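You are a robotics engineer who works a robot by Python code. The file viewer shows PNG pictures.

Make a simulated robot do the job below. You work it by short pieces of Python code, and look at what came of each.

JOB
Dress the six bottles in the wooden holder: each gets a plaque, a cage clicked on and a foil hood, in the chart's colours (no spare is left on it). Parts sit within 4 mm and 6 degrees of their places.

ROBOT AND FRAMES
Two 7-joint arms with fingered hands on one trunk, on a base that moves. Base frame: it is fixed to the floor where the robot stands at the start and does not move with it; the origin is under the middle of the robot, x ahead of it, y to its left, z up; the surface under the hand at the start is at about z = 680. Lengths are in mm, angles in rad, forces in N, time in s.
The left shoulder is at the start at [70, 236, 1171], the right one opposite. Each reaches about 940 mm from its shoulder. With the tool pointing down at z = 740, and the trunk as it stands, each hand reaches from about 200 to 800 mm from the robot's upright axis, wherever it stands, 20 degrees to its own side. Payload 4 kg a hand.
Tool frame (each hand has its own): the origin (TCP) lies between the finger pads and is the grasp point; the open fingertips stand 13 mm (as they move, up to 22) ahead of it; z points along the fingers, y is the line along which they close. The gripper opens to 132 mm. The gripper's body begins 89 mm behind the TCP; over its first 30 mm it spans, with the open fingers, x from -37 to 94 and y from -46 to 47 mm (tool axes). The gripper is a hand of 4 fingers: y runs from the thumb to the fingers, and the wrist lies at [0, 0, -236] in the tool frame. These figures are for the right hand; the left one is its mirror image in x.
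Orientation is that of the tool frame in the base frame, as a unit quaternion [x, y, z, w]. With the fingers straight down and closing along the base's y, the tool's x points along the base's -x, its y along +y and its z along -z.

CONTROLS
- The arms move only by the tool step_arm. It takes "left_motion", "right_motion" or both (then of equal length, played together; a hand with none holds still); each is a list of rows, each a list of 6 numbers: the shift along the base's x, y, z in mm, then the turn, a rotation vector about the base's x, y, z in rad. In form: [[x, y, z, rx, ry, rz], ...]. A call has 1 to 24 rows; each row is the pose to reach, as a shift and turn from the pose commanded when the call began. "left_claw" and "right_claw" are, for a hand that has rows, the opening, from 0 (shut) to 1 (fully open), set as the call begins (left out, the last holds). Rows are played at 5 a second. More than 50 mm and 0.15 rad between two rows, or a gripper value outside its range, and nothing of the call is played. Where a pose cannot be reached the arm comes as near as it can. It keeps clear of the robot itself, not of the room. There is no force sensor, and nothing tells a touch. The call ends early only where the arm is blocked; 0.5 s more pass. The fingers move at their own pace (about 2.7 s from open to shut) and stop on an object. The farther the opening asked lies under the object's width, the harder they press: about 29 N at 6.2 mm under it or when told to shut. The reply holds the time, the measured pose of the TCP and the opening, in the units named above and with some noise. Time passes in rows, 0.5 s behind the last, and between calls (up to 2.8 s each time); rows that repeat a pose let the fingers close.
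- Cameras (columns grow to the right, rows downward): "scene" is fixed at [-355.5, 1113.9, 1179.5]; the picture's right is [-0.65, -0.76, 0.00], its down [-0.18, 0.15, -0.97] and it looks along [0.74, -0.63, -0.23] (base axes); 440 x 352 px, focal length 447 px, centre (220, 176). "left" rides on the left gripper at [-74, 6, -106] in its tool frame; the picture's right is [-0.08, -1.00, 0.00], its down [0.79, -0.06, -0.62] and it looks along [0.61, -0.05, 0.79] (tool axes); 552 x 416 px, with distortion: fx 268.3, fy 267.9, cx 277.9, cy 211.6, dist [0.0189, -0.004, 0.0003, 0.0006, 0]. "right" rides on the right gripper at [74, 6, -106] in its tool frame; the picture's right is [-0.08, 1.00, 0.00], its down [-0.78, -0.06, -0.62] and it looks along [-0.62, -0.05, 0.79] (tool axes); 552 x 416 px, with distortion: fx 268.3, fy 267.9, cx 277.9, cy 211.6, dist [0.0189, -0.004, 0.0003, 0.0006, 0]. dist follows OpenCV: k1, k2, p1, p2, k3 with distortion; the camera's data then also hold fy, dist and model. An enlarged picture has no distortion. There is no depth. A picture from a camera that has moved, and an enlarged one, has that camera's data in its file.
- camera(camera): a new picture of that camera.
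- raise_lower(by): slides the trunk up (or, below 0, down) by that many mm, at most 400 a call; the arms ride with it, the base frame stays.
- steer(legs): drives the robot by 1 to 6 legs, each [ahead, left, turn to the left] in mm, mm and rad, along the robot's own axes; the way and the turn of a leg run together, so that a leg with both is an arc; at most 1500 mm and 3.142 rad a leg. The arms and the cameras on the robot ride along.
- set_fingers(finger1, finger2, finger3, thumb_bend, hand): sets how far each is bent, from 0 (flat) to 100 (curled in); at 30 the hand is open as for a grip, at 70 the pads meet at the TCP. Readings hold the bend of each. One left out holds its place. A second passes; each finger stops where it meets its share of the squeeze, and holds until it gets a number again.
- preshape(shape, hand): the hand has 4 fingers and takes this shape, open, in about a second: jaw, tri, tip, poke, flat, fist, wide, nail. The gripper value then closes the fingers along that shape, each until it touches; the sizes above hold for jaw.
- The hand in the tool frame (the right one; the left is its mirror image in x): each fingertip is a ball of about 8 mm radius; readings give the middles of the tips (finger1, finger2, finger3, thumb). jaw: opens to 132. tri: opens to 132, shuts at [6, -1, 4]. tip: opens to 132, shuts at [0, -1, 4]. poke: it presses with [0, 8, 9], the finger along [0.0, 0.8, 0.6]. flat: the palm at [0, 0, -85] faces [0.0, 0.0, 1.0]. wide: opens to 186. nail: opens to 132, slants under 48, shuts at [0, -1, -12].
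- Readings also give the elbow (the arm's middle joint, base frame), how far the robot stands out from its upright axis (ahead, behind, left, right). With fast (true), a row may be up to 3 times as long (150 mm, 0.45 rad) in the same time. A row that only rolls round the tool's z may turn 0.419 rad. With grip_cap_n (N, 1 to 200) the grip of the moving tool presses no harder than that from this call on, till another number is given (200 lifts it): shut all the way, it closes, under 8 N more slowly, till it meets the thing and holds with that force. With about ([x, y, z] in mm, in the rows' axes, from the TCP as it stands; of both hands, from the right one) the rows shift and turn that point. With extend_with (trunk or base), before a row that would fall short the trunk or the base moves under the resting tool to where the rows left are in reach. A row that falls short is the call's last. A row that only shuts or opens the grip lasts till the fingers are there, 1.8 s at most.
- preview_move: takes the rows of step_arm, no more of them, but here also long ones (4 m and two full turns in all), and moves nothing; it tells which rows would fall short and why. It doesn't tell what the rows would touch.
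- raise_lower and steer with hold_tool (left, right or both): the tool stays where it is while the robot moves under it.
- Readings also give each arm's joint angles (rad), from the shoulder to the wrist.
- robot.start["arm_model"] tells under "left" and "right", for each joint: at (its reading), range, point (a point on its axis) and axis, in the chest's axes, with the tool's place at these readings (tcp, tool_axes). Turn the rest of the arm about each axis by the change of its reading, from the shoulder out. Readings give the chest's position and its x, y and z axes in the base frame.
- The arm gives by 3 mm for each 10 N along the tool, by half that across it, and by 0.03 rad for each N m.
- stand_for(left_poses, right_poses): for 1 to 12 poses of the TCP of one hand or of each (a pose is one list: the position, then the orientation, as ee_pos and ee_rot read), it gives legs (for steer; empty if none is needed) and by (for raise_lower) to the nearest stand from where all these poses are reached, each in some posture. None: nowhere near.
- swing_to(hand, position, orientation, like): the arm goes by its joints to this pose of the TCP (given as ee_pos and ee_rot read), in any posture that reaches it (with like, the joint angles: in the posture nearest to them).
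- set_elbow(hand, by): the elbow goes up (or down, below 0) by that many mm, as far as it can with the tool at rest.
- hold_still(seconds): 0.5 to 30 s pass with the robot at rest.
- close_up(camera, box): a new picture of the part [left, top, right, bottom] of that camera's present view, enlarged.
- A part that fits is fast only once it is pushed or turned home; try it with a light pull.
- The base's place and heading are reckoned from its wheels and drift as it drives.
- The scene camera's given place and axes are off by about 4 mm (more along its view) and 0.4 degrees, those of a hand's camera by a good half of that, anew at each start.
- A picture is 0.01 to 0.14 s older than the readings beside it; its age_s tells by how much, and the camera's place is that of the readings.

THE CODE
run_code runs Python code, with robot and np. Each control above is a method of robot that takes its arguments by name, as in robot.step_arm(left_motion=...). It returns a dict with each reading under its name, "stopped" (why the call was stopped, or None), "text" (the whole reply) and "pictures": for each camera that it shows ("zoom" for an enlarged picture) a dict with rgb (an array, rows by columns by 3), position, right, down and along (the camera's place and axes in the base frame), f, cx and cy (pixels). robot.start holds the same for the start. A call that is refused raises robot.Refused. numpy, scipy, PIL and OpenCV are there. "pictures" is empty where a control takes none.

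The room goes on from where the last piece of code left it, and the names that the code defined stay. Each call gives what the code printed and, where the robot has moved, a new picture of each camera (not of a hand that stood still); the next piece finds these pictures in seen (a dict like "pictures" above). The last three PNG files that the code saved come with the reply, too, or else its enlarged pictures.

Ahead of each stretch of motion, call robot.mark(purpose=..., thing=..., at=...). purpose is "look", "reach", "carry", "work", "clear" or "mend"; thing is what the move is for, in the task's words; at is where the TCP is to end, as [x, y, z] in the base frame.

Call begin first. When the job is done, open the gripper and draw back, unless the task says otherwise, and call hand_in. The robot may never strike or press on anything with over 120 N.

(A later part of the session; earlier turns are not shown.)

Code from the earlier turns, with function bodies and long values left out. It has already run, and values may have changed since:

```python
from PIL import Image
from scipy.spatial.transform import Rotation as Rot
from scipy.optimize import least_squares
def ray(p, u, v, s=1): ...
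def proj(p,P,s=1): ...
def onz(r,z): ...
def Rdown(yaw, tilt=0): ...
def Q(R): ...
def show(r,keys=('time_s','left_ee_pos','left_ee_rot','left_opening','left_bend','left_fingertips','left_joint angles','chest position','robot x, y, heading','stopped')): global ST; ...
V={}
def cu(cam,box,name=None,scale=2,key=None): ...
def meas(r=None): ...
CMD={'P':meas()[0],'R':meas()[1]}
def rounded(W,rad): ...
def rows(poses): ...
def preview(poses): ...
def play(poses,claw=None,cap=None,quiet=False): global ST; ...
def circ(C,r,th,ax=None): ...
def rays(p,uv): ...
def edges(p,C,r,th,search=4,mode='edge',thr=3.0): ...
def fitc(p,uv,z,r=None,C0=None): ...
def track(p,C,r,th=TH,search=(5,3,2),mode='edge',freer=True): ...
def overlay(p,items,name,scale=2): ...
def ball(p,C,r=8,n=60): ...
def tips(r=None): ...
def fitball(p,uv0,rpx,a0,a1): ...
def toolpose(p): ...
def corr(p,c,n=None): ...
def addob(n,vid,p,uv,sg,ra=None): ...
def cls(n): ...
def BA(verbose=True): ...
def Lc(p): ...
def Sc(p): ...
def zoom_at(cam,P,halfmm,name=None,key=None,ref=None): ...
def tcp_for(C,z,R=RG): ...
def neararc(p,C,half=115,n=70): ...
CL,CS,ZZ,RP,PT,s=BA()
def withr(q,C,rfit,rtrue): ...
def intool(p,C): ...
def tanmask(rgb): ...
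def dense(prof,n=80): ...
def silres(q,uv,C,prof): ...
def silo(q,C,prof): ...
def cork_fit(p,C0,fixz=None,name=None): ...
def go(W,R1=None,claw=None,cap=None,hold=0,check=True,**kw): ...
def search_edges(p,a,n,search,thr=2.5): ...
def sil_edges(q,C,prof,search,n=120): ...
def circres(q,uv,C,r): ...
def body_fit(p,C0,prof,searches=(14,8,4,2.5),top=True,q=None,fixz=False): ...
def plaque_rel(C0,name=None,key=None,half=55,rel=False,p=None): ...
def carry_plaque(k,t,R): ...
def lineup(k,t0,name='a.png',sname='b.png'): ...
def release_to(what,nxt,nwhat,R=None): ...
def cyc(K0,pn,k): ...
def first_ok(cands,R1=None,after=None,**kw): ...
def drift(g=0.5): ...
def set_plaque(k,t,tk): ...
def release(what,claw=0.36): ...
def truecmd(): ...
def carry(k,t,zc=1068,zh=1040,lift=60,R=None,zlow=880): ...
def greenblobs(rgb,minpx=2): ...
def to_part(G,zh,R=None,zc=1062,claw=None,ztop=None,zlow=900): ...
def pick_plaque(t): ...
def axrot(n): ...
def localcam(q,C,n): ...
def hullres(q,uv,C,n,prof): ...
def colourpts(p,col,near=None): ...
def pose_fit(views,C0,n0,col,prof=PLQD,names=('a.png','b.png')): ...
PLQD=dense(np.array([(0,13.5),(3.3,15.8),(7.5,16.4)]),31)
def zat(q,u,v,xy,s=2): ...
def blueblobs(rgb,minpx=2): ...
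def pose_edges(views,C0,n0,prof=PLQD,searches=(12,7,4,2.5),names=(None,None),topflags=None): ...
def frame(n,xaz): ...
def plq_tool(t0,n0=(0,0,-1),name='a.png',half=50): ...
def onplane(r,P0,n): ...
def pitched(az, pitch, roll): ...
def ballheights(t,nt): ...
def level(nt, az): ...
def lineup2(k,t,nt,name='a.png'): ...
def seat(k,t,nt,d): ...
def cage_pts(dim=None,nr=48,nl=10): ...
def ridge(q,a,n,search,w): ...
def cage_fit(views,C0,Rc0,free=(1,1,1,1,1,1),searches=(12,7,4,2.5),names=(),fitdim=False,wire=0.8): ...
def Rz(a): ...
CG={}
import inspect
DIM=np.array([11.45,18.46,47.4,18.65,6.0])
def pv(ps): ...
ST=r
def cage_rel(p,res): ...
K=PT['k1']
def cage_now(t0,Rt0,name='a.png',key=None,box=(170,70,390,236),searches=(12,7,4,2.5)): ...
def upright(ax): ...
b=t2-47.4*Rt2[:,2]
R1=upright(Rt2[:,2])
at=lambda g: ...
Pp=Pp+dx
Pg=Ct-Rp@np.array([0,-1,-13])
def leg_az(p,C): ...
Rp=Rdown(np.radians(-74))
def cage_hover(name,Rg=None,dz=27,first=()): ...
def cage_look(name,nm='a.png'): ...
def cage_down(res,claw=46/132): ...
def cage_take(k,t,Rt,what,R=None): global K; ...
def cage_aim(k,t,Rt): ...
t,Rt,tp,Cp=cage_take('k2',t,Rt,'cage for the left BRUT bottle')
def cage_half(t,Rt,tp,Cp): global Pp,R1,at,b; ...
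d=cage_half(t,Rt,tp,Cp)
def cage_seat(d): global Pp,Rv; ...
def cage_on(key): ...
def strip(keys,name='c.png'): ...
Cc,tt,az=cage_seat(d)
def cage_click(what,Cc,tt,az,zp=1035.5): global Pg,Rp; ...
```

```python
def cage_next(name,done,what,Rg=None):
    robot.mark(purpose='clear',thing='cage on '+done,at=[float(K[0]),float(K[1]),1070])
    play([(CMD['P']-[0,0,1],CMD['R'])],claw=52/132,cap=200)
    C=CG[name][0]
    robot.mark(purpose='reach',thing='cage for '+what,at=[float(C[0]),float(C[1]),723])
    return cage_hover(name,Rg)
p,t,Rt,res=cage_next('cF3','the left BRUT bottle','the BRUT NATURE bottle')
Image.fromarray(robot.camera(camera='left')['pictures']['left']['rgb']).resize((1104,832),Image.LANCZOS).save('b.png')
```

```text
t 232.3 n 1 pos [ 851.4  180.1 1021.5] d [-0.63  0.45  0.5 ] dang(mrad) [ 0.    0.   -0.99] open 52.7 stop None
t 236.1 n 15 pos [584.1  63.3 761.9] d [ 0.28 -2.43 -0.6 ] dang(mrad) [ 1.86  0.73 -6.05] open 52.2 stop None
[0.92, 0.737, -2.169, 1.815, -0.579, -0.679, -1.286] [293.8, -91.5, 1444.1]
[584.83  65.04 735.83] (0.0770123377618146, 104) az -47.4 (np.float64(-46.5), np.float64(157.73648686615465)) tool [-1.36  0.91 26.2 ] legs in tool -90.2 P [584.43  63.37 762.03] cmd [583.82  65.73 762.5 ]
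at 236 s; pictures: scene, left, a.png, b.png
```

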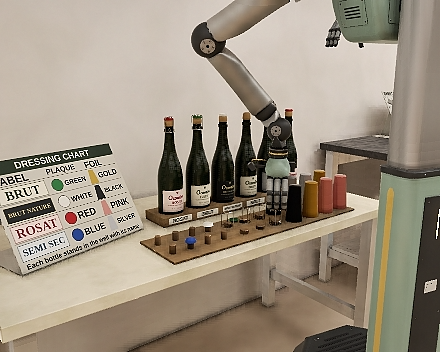

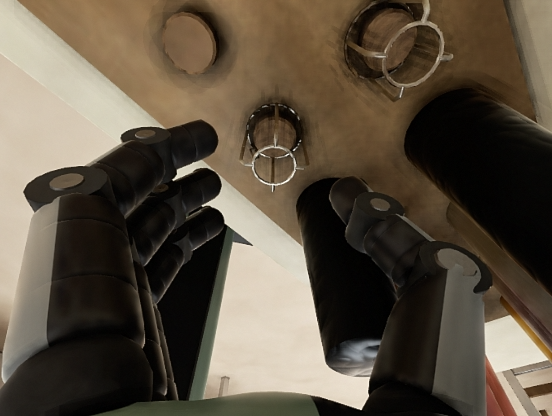

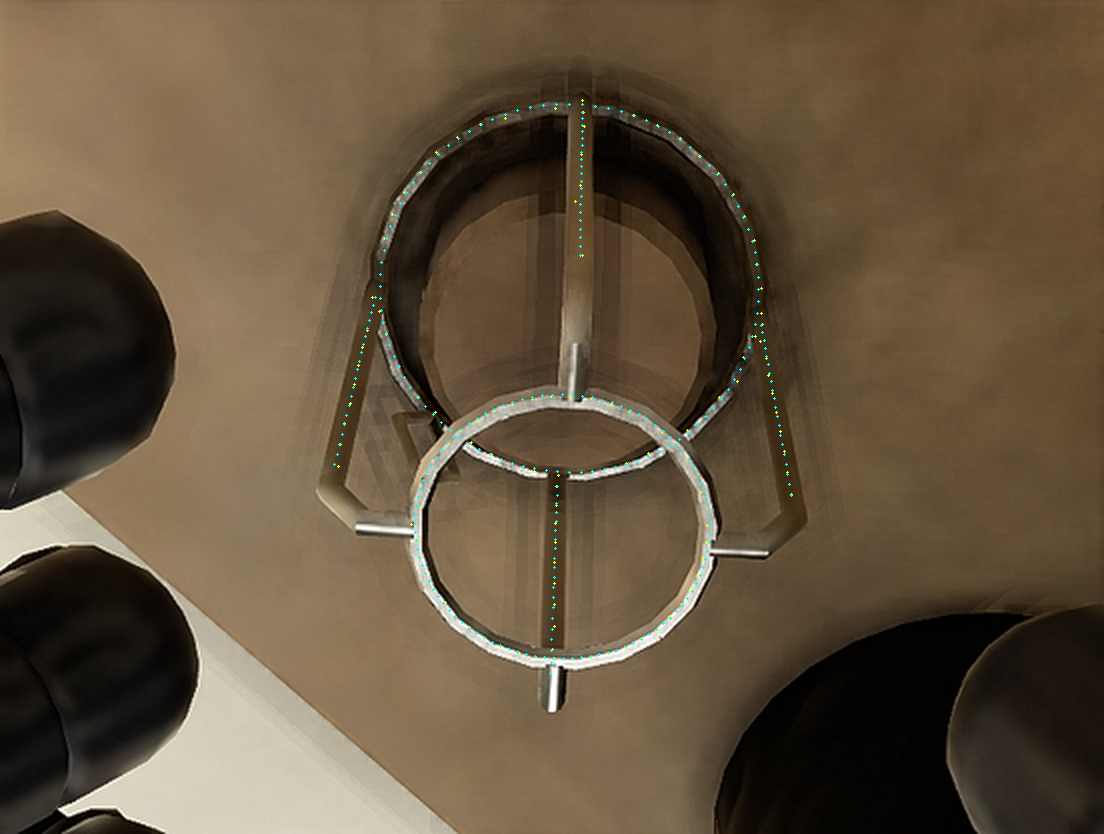

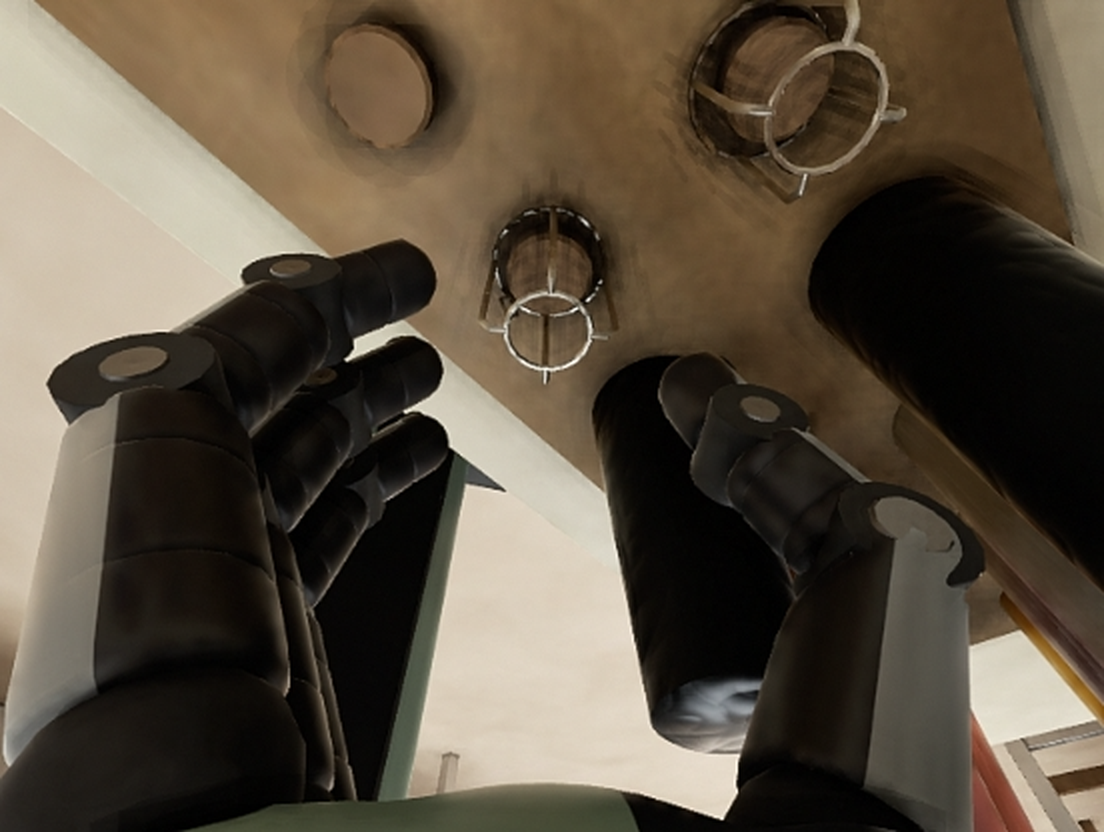

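```python
def cage_take(k,t,Rt,what,R=None):
    global K
    K=PT[k]
    play([(CMD['P'].copy(),CMD['R'].copy())],claw=0,cap=7); show(ST,('left_fingertips',))
    p,t,Rt,res=cage_now(t,Rt,'c.png',box=(170,90,390,256))
    assert abs(np.degrees(np.arctan2(Rt[1,0],Rt[0,0]))%90-45)>37 and np.abs(Rt[:2,2]).max()<0.08 and abs(t[0])<3
    robot.mark(purpose='carry',thing=what,at=[float(K[0]),float(K[1]),1018])
    Rb=CMD['R'] if R is None else R
    ax=np.array([0,0.026,-1]); a=Rb@ax; Rb=Rot.from_rotvec(np.cross(a,[0,0,1])).as_matrix()@Rb
    r=carry(k,t+[-0.8,-0.6,0],zc=1082,zh=1073,lift=70,R=Rb); show(r,('left_opening','left_fingertips'))
    return cage_aim(k,t,Rt)
p,t,Rt,res=cage_down(res)
assert abs(t[0])<1.3 and abs(t[1]+1)<2.2
t,Rt,tp,Cp=cage_take('k3',t,Rt,'cage for the BRUT NATURE bottle')
```

```text
t 237.4 n 5 pos [584.1  65.7 726.3] d [-0.05 -0.08  2.3 ] dang(mrad) [ 2.59 -1.14 -2.65] open 46.3 stop None
[583.1   64.62 735.52] (0.07749585196714609, 110) tool [  0.32  -0.76 -10.55] legs -90.1
t 238.5 n 1 pos [584.   65.6 726.6] d [-0.15 -0.18  2.6 ] dang(mrad) [ 2.59 -1.14 -2.65] open 31.3 stop None
left_fingertips [[-22.5, 19.1, 4.3], [0.0, 25.7, 5.4], [23.2, 18.6, 4.6], [0.7, -28.8, 4.1]]
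cage top [582.59  64.88 735.58] e 0.10 n 108 tool [  0.36  -0.19 -10.4 ] bottom [ 0.32 -0.34 37.  ] axis mrad [0.85 3.33] legs -90.0
t 242.1 n 16 pos [ 849.    66.3 1071.8] d [ 0.72 -0.41 -1.2 ] dang(mrad) [-1.15  2.3  -0.76] open 23.7 stop None
[1.785, 0.834, -2.068, 1.813, -1.232, 0.072, -1.199] [294.1, -91.8, 1446.4]
left_opening 23.7
left_fingertips [[-23.6, 9.0, 5.2], [-0.6, 25.7, 4.3], [22.6, 6.8, 4.9], [0.3, -27.2, 2.6]]
cage top [ 847.5    65.78 1082.12] e 0.09 n 93 tool [  0.49   0.35 -10.41] bottom [ 0.01 -1.3  36.96] axis mrad [10.01 34.81] legs -90.8
plaque [ 848.36   68.3  1028.4 ] [-2.1   0.2  43.32] e 0.16 P [ 847.87   66.02 1071.7 ] cmd [ 848.28   66.71 1073.  ]
at 242 s; pictures: scene, left, c.png, a.png, b.png
```

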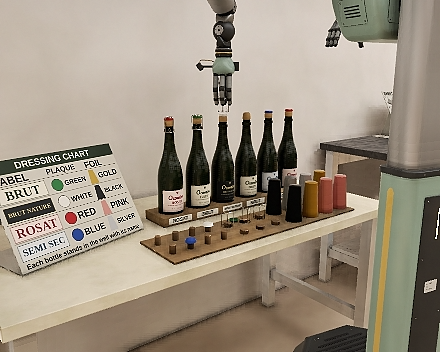

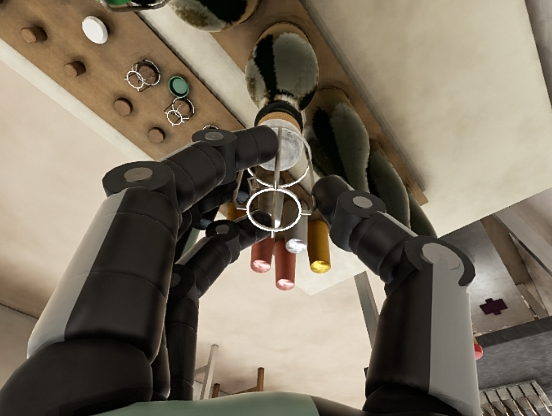

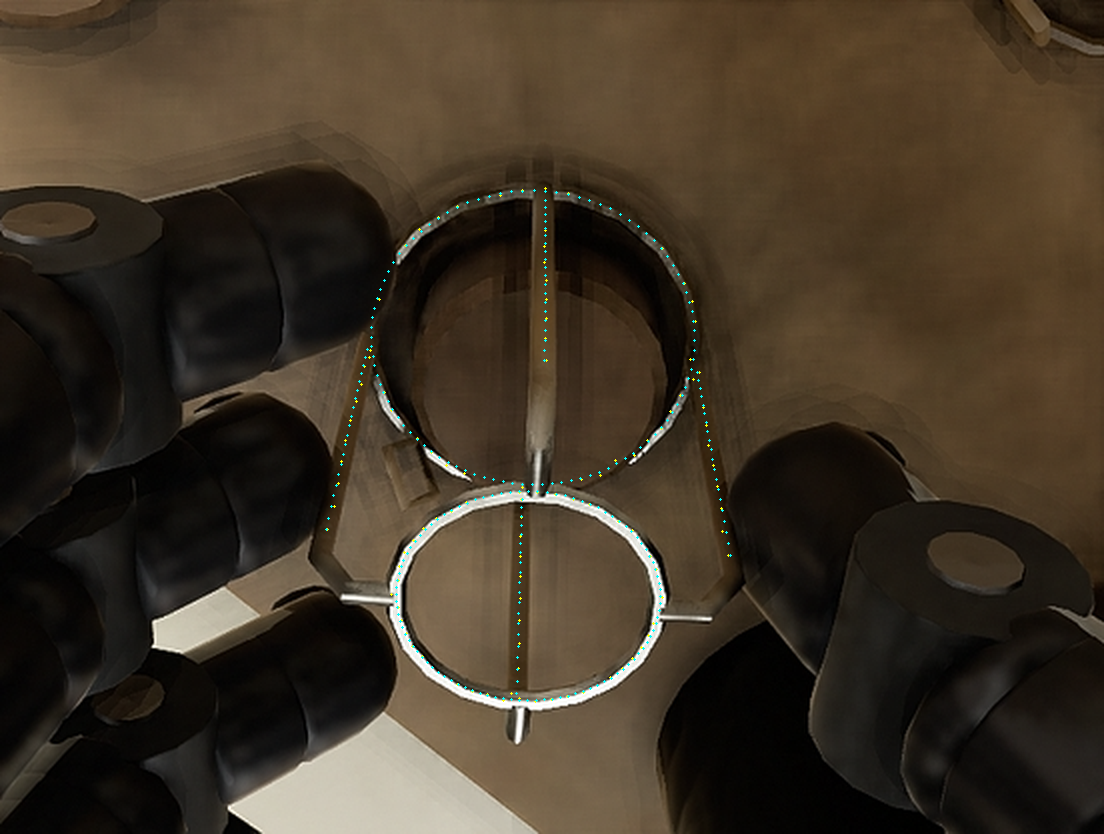

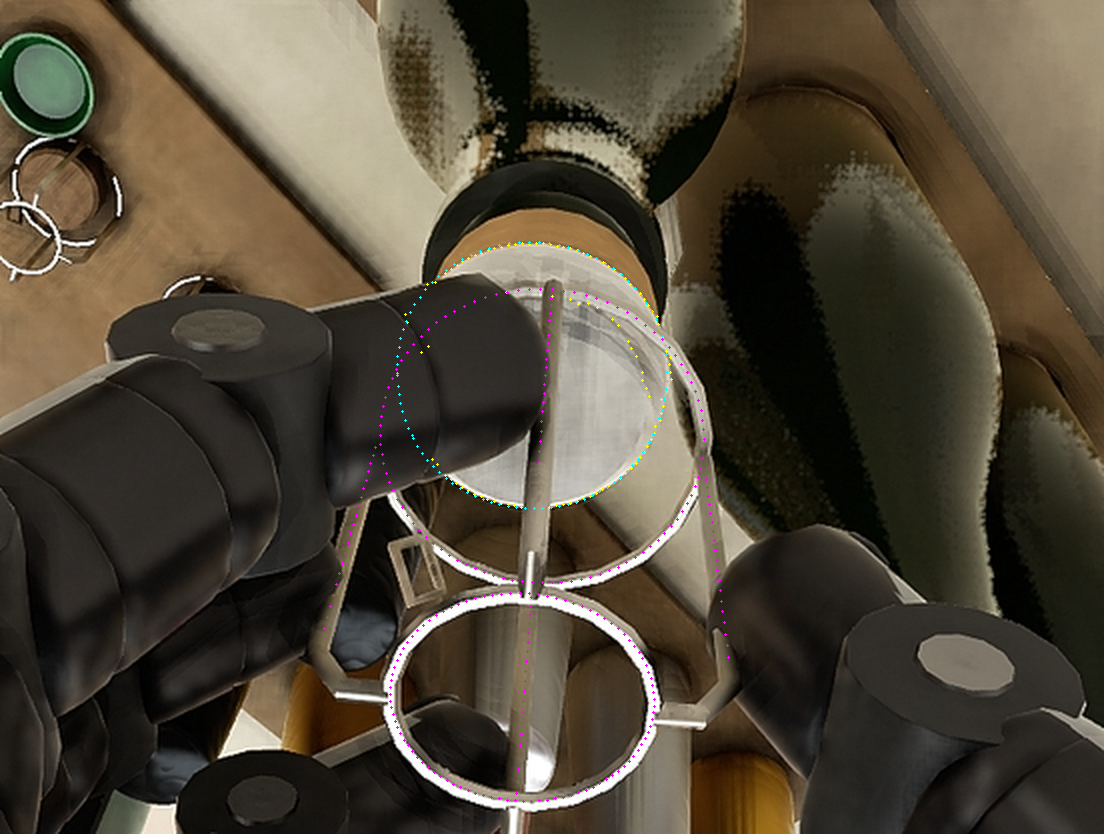

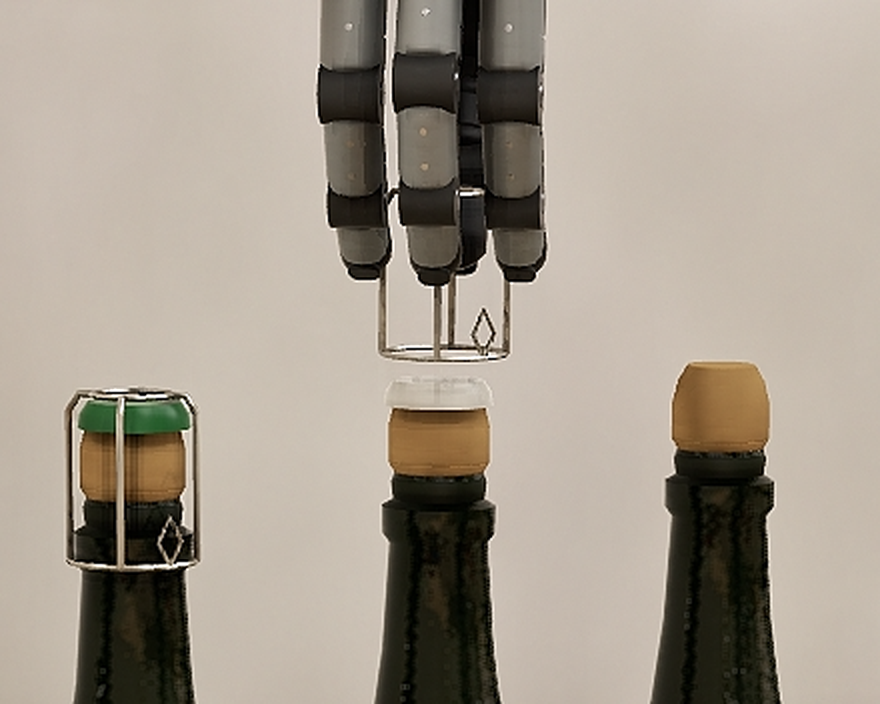

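```python
d=cage_half(t,Rt,tp+[0.3,0,0],Cp+CMD['R']@np.array([0.3,0,0]))
assert np.hypot(*d[:2])<1.5
Cc,tt,az=cage_seat(d); strip(['Shalf','S0','S1'])
```

```text
t 244.5 n 7 pos [ 849.2   68.2 1046.6] d [ 0.61 -0.41  2.83] dang(mrad) [ 4.46 -2.55  1.84] open 23.7 stop None
plaque [ 847.38   66.52 1028.4 ] [ 0.74 -0.73 17.7 ] e 0.05 off the cage axis (tool) [ 0.54 -0.1   0.  ] P [ 847.93   67.15 1046.11] cmd [ 848.59   68.61 1043.77]
t 245.9 n 5 pos [ 849.8   68.6 1022.4] d [1.44 0.29 1.13] dang(mrad) [ 4.46 -2.55  1.84] open 24.3 stop None
t 247.6 n 1 pos [ 849.7   68.5 1022.6] d [1.34 0.19 1.33] dang(mrad) [ 4.46 -2.55  1.84] open 48.6 stop None
left_fingertips [[-23.1, 31.0, 4.4], [0.1, 31.5, 5.0], [22.7, 31.0, 4.5], [0.3, -35.3, 3.9]]
t 248.9 n 4 pos [ 846.7   68.5 1050.2] d [-0.71 -0.27 -0.8 ] dang(mrad) [-1.86 -0.73  1.76] open 46.4 stop None
cage on the bottle [ 849.34   65.72 1030.24] (0.11186205053572307, 78) axis [11.45  2.67] legs -45.5 82.77731306578556 hand -137.3919113599578 tool [-0.74 -2.46 20.22] P [ 847.13   67.04 1050.46] cmd [ 847.41   68.77 1051.  ]
at 249 s; pictures: scene, left, b.png, a.png, c.png
```

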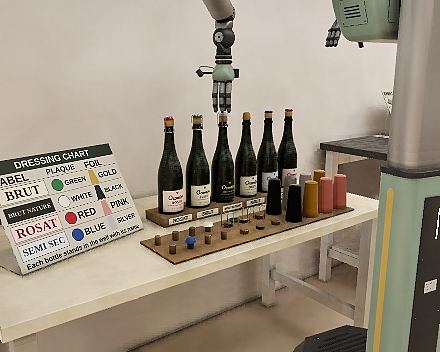

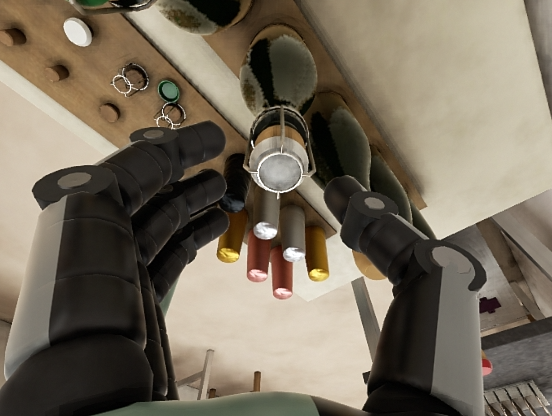

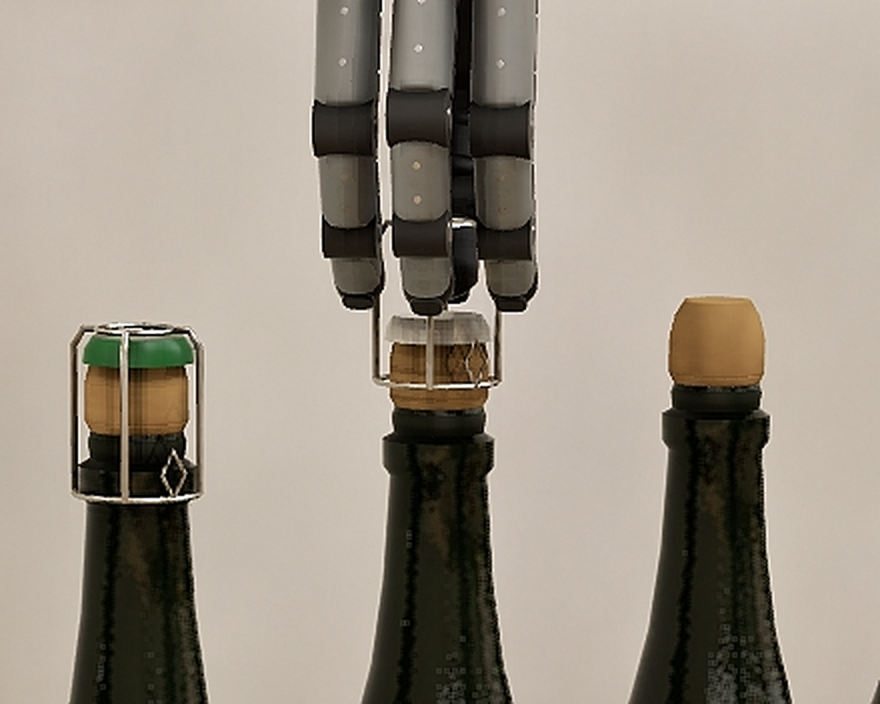

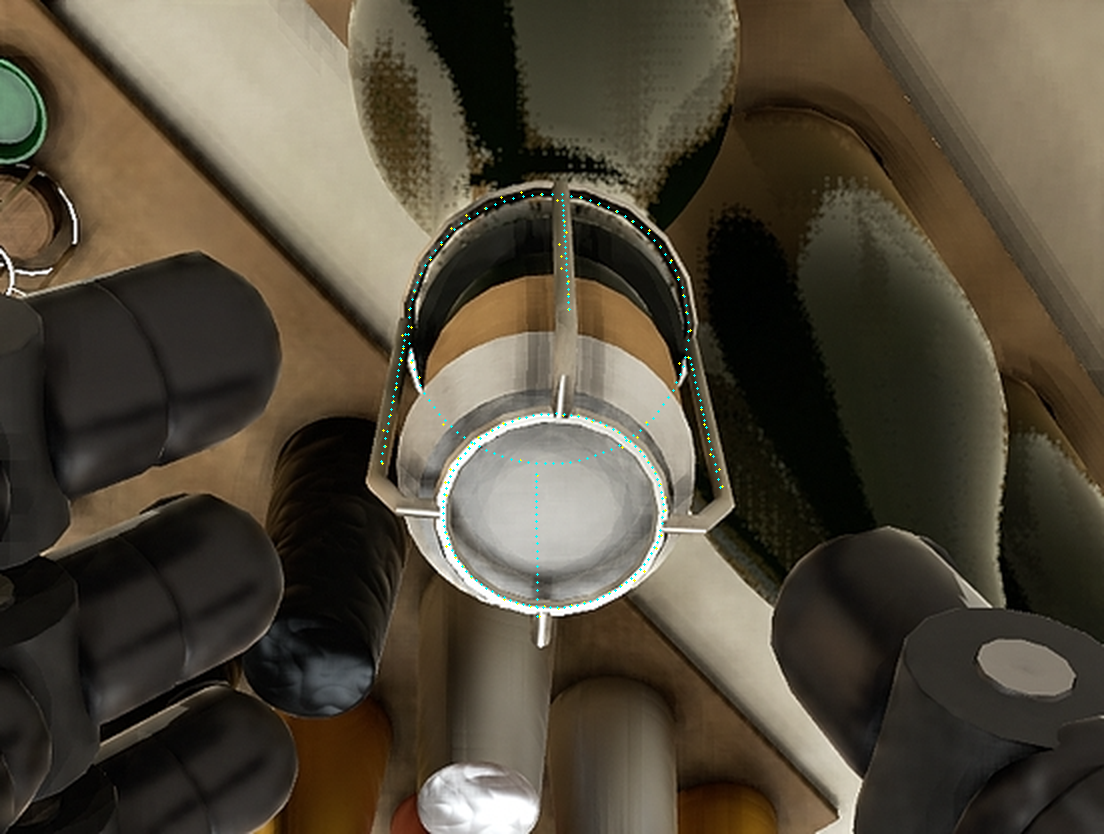

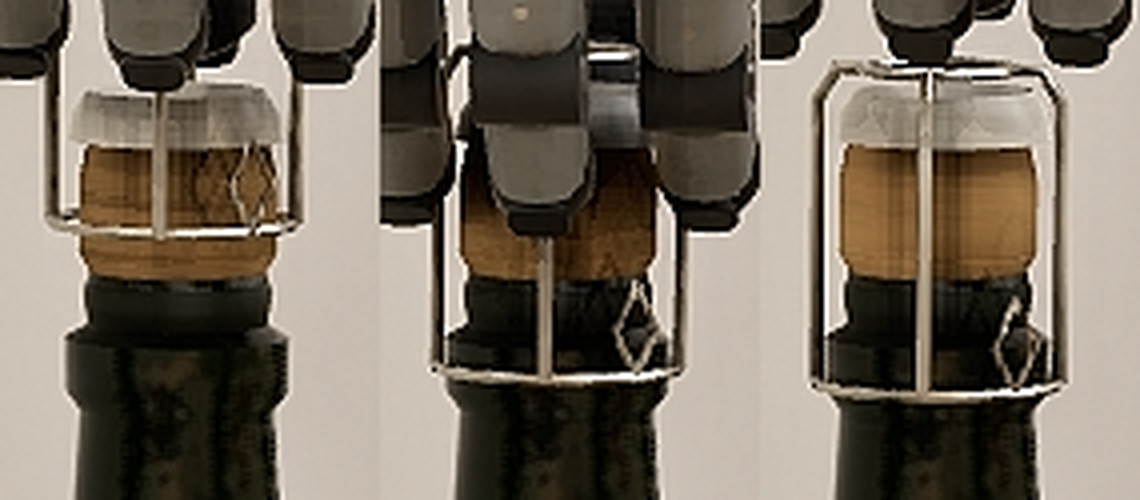

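```python
cage_click('the BRUT NATURE bottle',Cc,tt,az)
```

```text
t 250.7 n 8 pos [ 848.8   66.6 1044.1] d [-0.   -0.73  8.6 ] dang(mrad) [ 5.18 -2.27  1.76] open 9.5 stop None
left_fingertips [[-23.5, 11.9, 6.8], [0.3, 14.8, 5.2], [23.5, 9.6, 5.1], [-0.3, -16.6, 3.6]]
t 252.1 n 2 pos [ 851.2   65.8 1046.7] d [ 2.4  -1.53 -1.3 ] dang(mrad) [0.   0.   1.76] open 4.2 stop None
t 254.4 n 7 pos [ 849.3   68.8 1017.3] d [0.52 1.49 0.3 ] dang(mrad) [-2.27  5.56  1.06] open 45.3 stop None
t 255.7 n 1 pos [ 849.8   67.2 1017.6] d [ 1.02 -0.11  0.6 ] dang(mrad) [-2.27  5.56  1.06] open 33.7 stop None
left_fingertips [[-23.1, 22.2, 5.3], [0.9, 26.4, 4.7], [23.5, 23.2, 5.6], [-0.4, -25.9, 2.9]]
t 256.6 n 2 pos [ 849.9   67.4 1020.8] d [ 1.12  0.09 -1.2 ] dang(mrad) [-2.27  5.56  1.06] open 31.5 stop None
left_fingertips [[-23.2, 21.8, 4.7], [-0.6, 27.1, 6.2], [23.2, 20.9, 5.5], [0.0, -25.4, 3.4]]
[ 847.74   66.45 1021.17] [ 848.78   67.31 1022.  ]
at 257 s; pictures: scene, left, a.png, c.png
```

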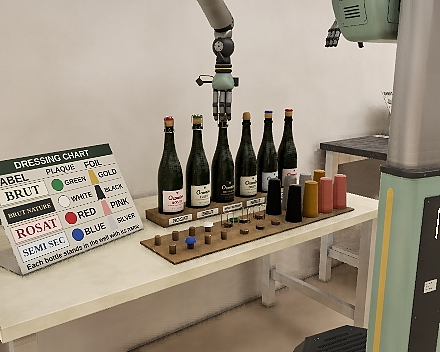

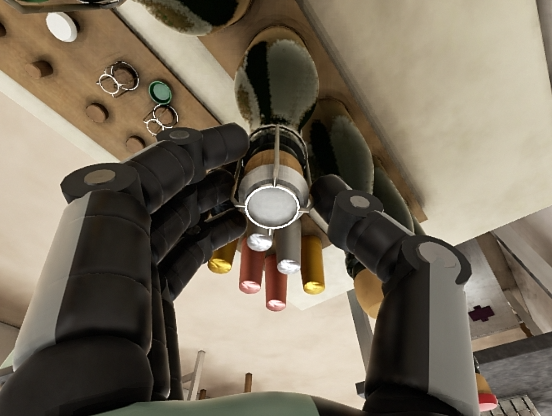

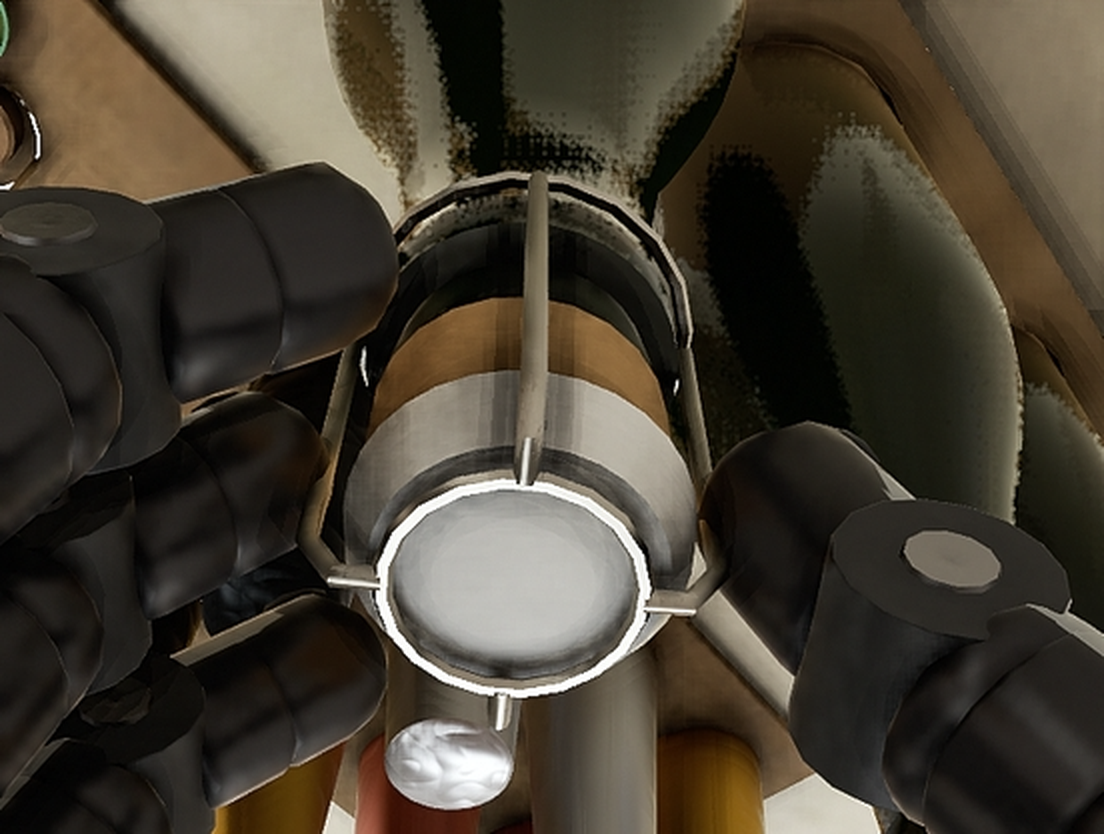

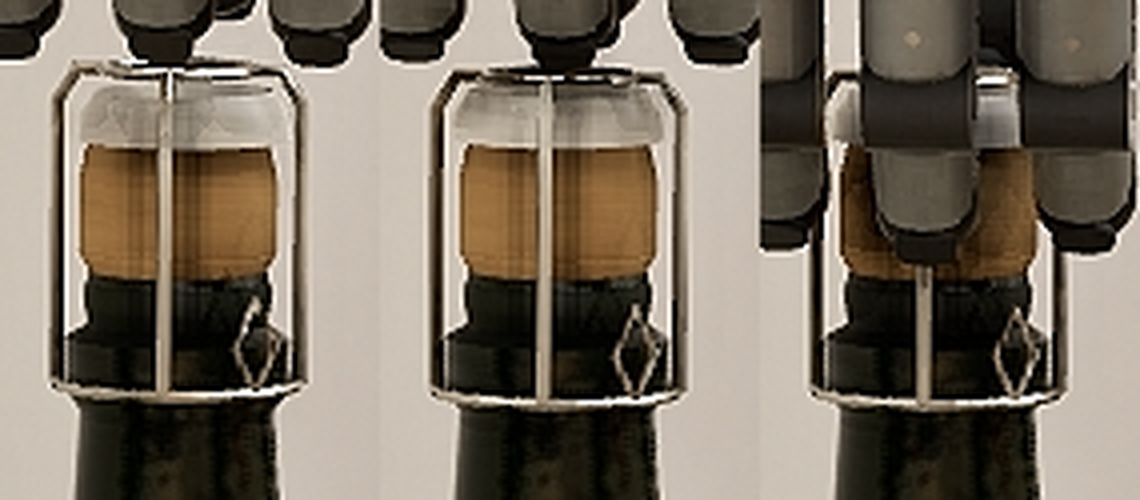

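```python
src=inspect.getsource(cage_click).replace("[1051,1051,1050,1047,1043,1039,zp+1,zp]","[1051,1051,1051,1051,1050,1047,1043,1039,zp+1,zp]"); exec(src)
p,t,Rt,res=cage_next('cB1','the BRUT NATURE bottle','the SEMI SEC bottle')
pp=robot.camera(camera='left')['pictures']['left']; V['LB1full']=pp
z=zoom_at('left',[697,150,692],30,'b.png','Lgreen2')
```

```text
t 258.0 n 1 pos [ 848.7   67.1 1021.2] d [-0.08 -0.21  0.2 ] dang(mrad) [-2.27  5.56  1.06] open 52.6 stop None
t 261.1 n 14 pos [668.7 200.8 762.4] d [-0.62  2.57 -0.1 ] dang(mrad) [-2.59  1.13  2.13] open 52.5 stop None
[0.979, 1.021, -2.164, 1.663, -0.466, -0.379, -1.634] [292.4, -91.7, 1444.5]
[665.87 197.77 727.86] (0.11719657468513994, 80) az -47.1 (np.float64(-46.0), np.float64(79.62008143805281)) tool [ 3.71  0.56 34.92] legs in tool -89.9 P [668.88 200.01 762.78] cmd [669.32 198.23 762.5 ]
at 261 s; pictures: scene, left, a.png, b.png
```

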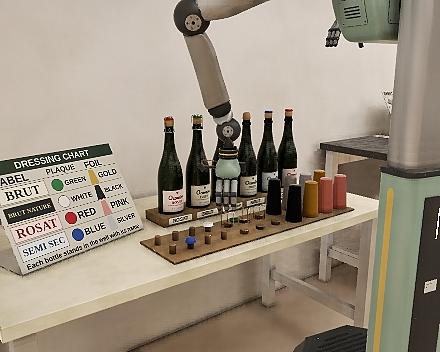

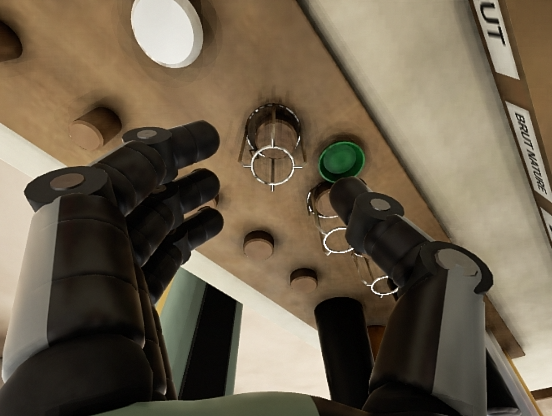

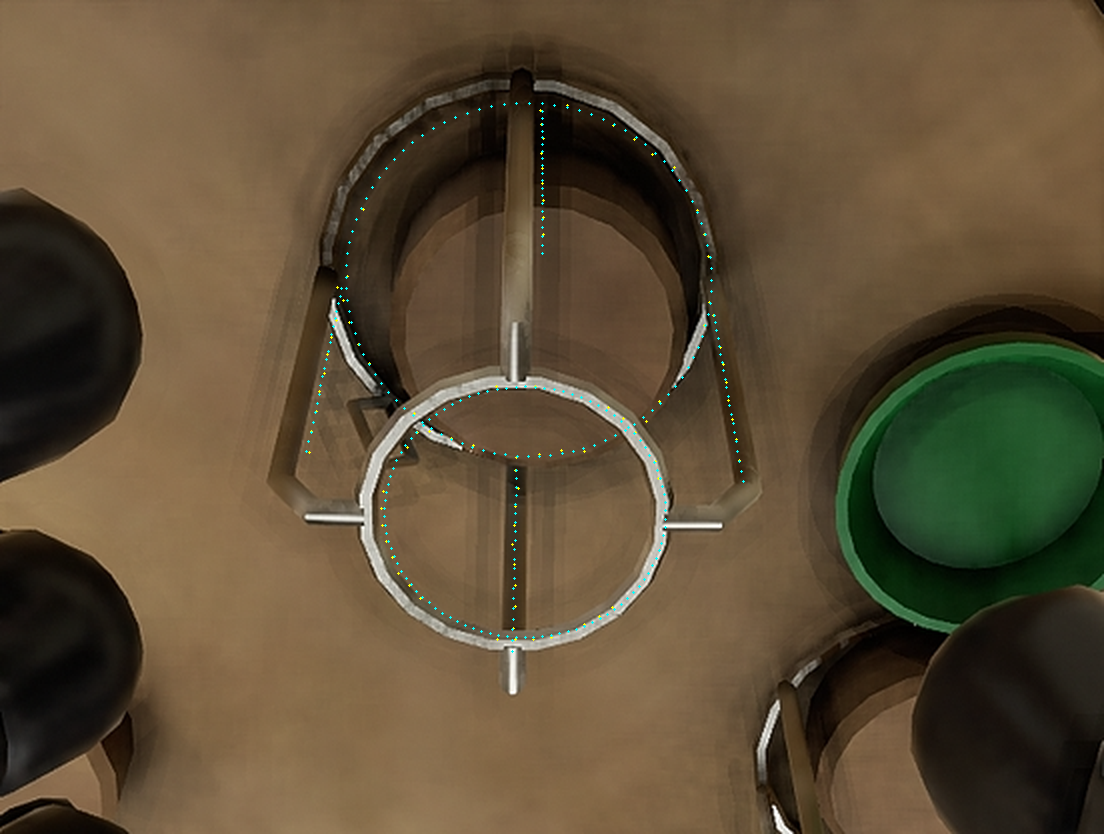

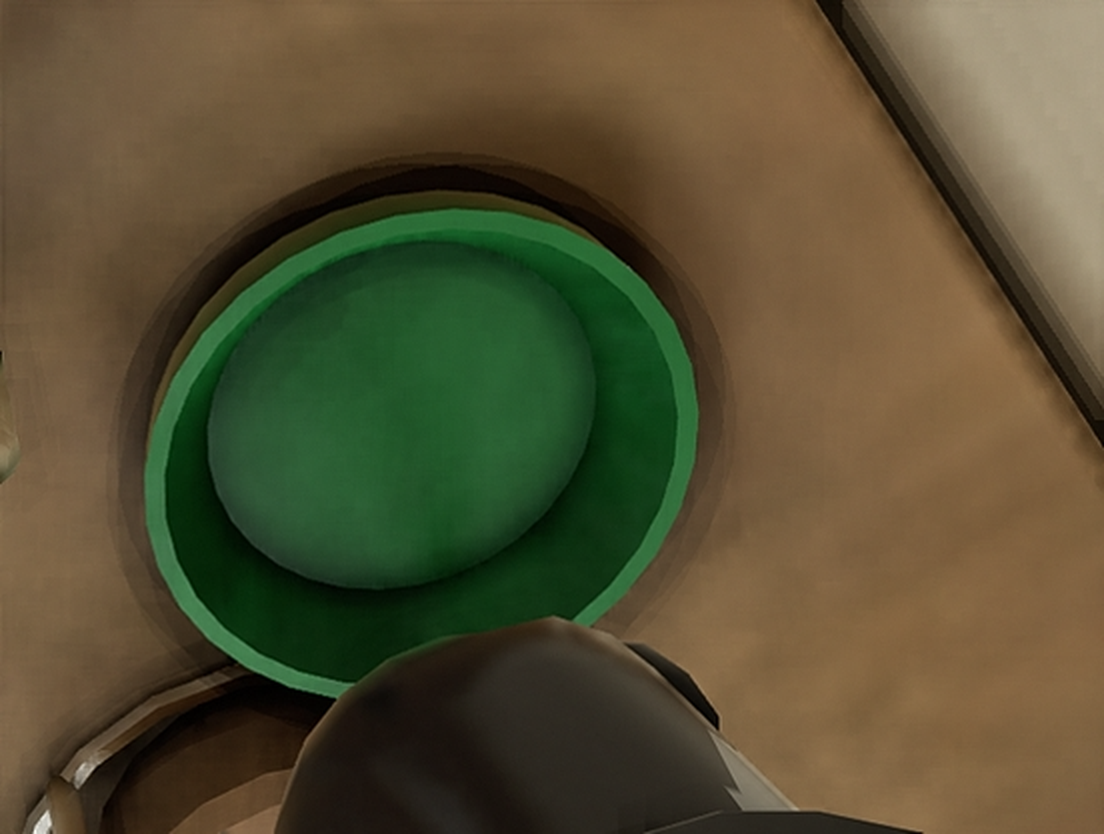

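```python
def cage_best(p,C,az,nm='a.png',offs=((0,0),(3,0),(-3,0),(0,3),(0,-3))):
    best=None
    for o in offs:
        r_=cage_fit([Lc(p)],C+[o[0],o[1],0],Rz(np.radians(az)),free=(1,1,0,0,0,1),searches=(12,7,4))
        if best is None or r_[4]>best[4]: best=r_
    return cage_fit([Lc(p)],best[0],best[1],free=(1,1,1,0,0,1),searches=(6,4,2.5),names=[nm])
def cage_look(name,nm='a.png'):
    C,az=CG[name]
    p=zoom_at('left',C-[0,0,22],48,None,'L'+name)
    res=cage_best(p,C,az,nm)
    t,Rt=cage_rel(p,res); print(res[0],res[3:],'az %.1f'%np.degrees(np.arctan2(res[1][1,0],res[1][0,0])),leg_az(p,res[0]),'tool',t,'legs in tool %.1f'%np.degrees(np.arctan2(Rt[1,0],Rt[0,0])),'P',toolpose(p)[0],'cmd',CMD['P'])
    return p,t,Rt,res
p,t,Rt,res=cage_look('cB1')
q=Lc(V['Lgreen2'])
pts=[(146,480),(175,370),(260,275),(440,209),(560,225),(650,285),(698,410),(670,520),(610,605),(170,585),(235,662),(320,695)]
X=np.array([onz(ray(q,u/2,v/2),694.5) for u,v in pts])
s_=least_squares(lambda x:np.linalg.norm(X[:,:2]-x[:2],axis=1)-x[2],[697,150,16]); print(s_.x,s_.fun); print(PLQD)
```

```text
[668.16 201.36 734.95] (0.09210468811269942, 101) az -44.6 (np.float64(-43.0), np.float64(149.23999576990616)) tool [-0.42  1.6  27.82] legs in tool -92.4 P [668.88 200.01 762.78] cmd [669.32 198.23 762.5 ]
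[689.82 154.23  16.35] [-0.14  0.07  0.03 -0.06  0.01  0.11  0.07 -0.17 -0.06 -0.15  0.19  0.1 ]
[[ 0.   13.5 ]
 [ 0.25 13.67]
 [ 0.5  13.85]
 [ 0.75 14.02]
 [ 1.   14.2 ]
 [ 1.25 14.37]
 [ 1.5  14.55]
 [ 1.75 14.72]
 [ 2.   14.89]
 [ 2.25 15.07]
 [ 2.5  15.24]
 [ 2.75 15.42]
 [ 3.   15.59]
 [ 3.25 15.77]
 [ 3.5  15.83]
 [ 3.75 15.86]
 [ 4.   15.9 ]
 [ 4.25 15.94]
 [ 4.5  15.97]
 [ 4.75 16.01]
 [ 5.   16.04]
 [ 5.25 16.08]
 [ 5.5  16.11]
 [ 5.75 16.15]
 [ 6.   16.19]
 [ 6.25 16.22]
 [ 6.5  16.26]
 [ 6.75 16.29]
 [ 7.   16.33]
 [ 7.25 16.36]
 [ 7.5  16.4 ]]
at 261 s; pictures: a.png
```

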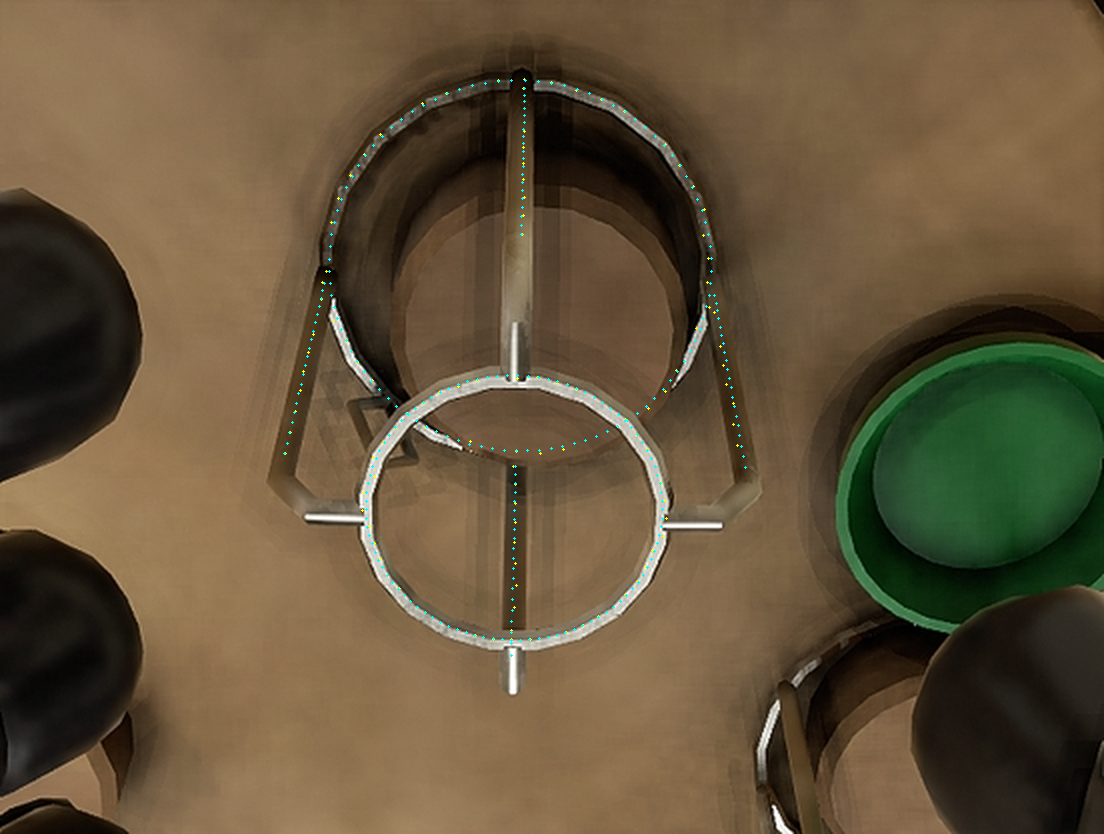

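```python
PT['gfall']=np.array([689.8,154.2,694.5])
src=inspect.getsource(cage_take).replace("lift=70,R=Rb)","lift=90,R=Rb,zlow=950)"); exec(src)
p,t,Rt,res=cage_down(res)
assert abs(t[0])<1.3 and abs(t[1]+1)<2.2 and res[4]>90
t,Rt,tp,Cp=cage_take('k5',t,Rt,'cage for the SEMI SEC bottle')
```

```text
t 262.6 n 5 pos [667.2 201.5 724.8] d [-0.25 -0.57  0.8 ] dang(mrad) [-4.16  4.77 -3.12] open 45.5 stop None
[666.68 199.68 735.94] (0.08918879004490837, 110) tool [  1.15   0.37 -11.89] legs -89.5
t 263.7 n 1 pos [667.6 202.  723.4] d [ 0.15 -0.07 -0.6 ] dang(mrad) [-2.31  5.54 -3.12] open 31.7 stop None
left_fingertips [[-23.0, 18.5, 4.7], [-0.2, 26.7, 6.1], [23.3, 17.8, 5.9], [-0.2, -29.0, 4.1]]
cage top [666.   200.34 736.02] e 0.09 n 99 tool [  1.02  -0.47 -12.41] bottom [ 0.8  -0.45 34.99] axis mrad [ 4.55 -0.42] legs -89.4
t 268.5 n 18 pos [ 839.7 -154.8 1072.6] d [-0.69  0.4  -0.4 ] dang(mrad) [3.73 1.52 1.32] open 23.0 stop None
[1.733, 0.255, -2.012, 1.511, -1.201, 0.195, -0.85] [293.7, -93.6, 1444.1]
left_opening 23.0
left_fingertips [[-23.2, 7.3, 4.9], [-0.2, 25.2, 4.7], [23.3, 7.0, 4.4], [0.0, -26.4, 3.2]]
cage top [ 839.66 -156.18 1084.92] e 0.10 n 91 tool [  1.44   0.09 -12.17] bottom [ 0.9  -1.57 35.2 ] axis mrad [11.24 35.13] legs -90.4
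plaque [ 840.54 -155.72 1028.4 ] [ 0.5  -1.9  44.31] e 0.12 P [ 840.48 -154.97 1072.75] cmd [ 840.39 -155.2  1073.  ]
at 269 s; pictures: scene, left, c.png, a.png, b.png
```

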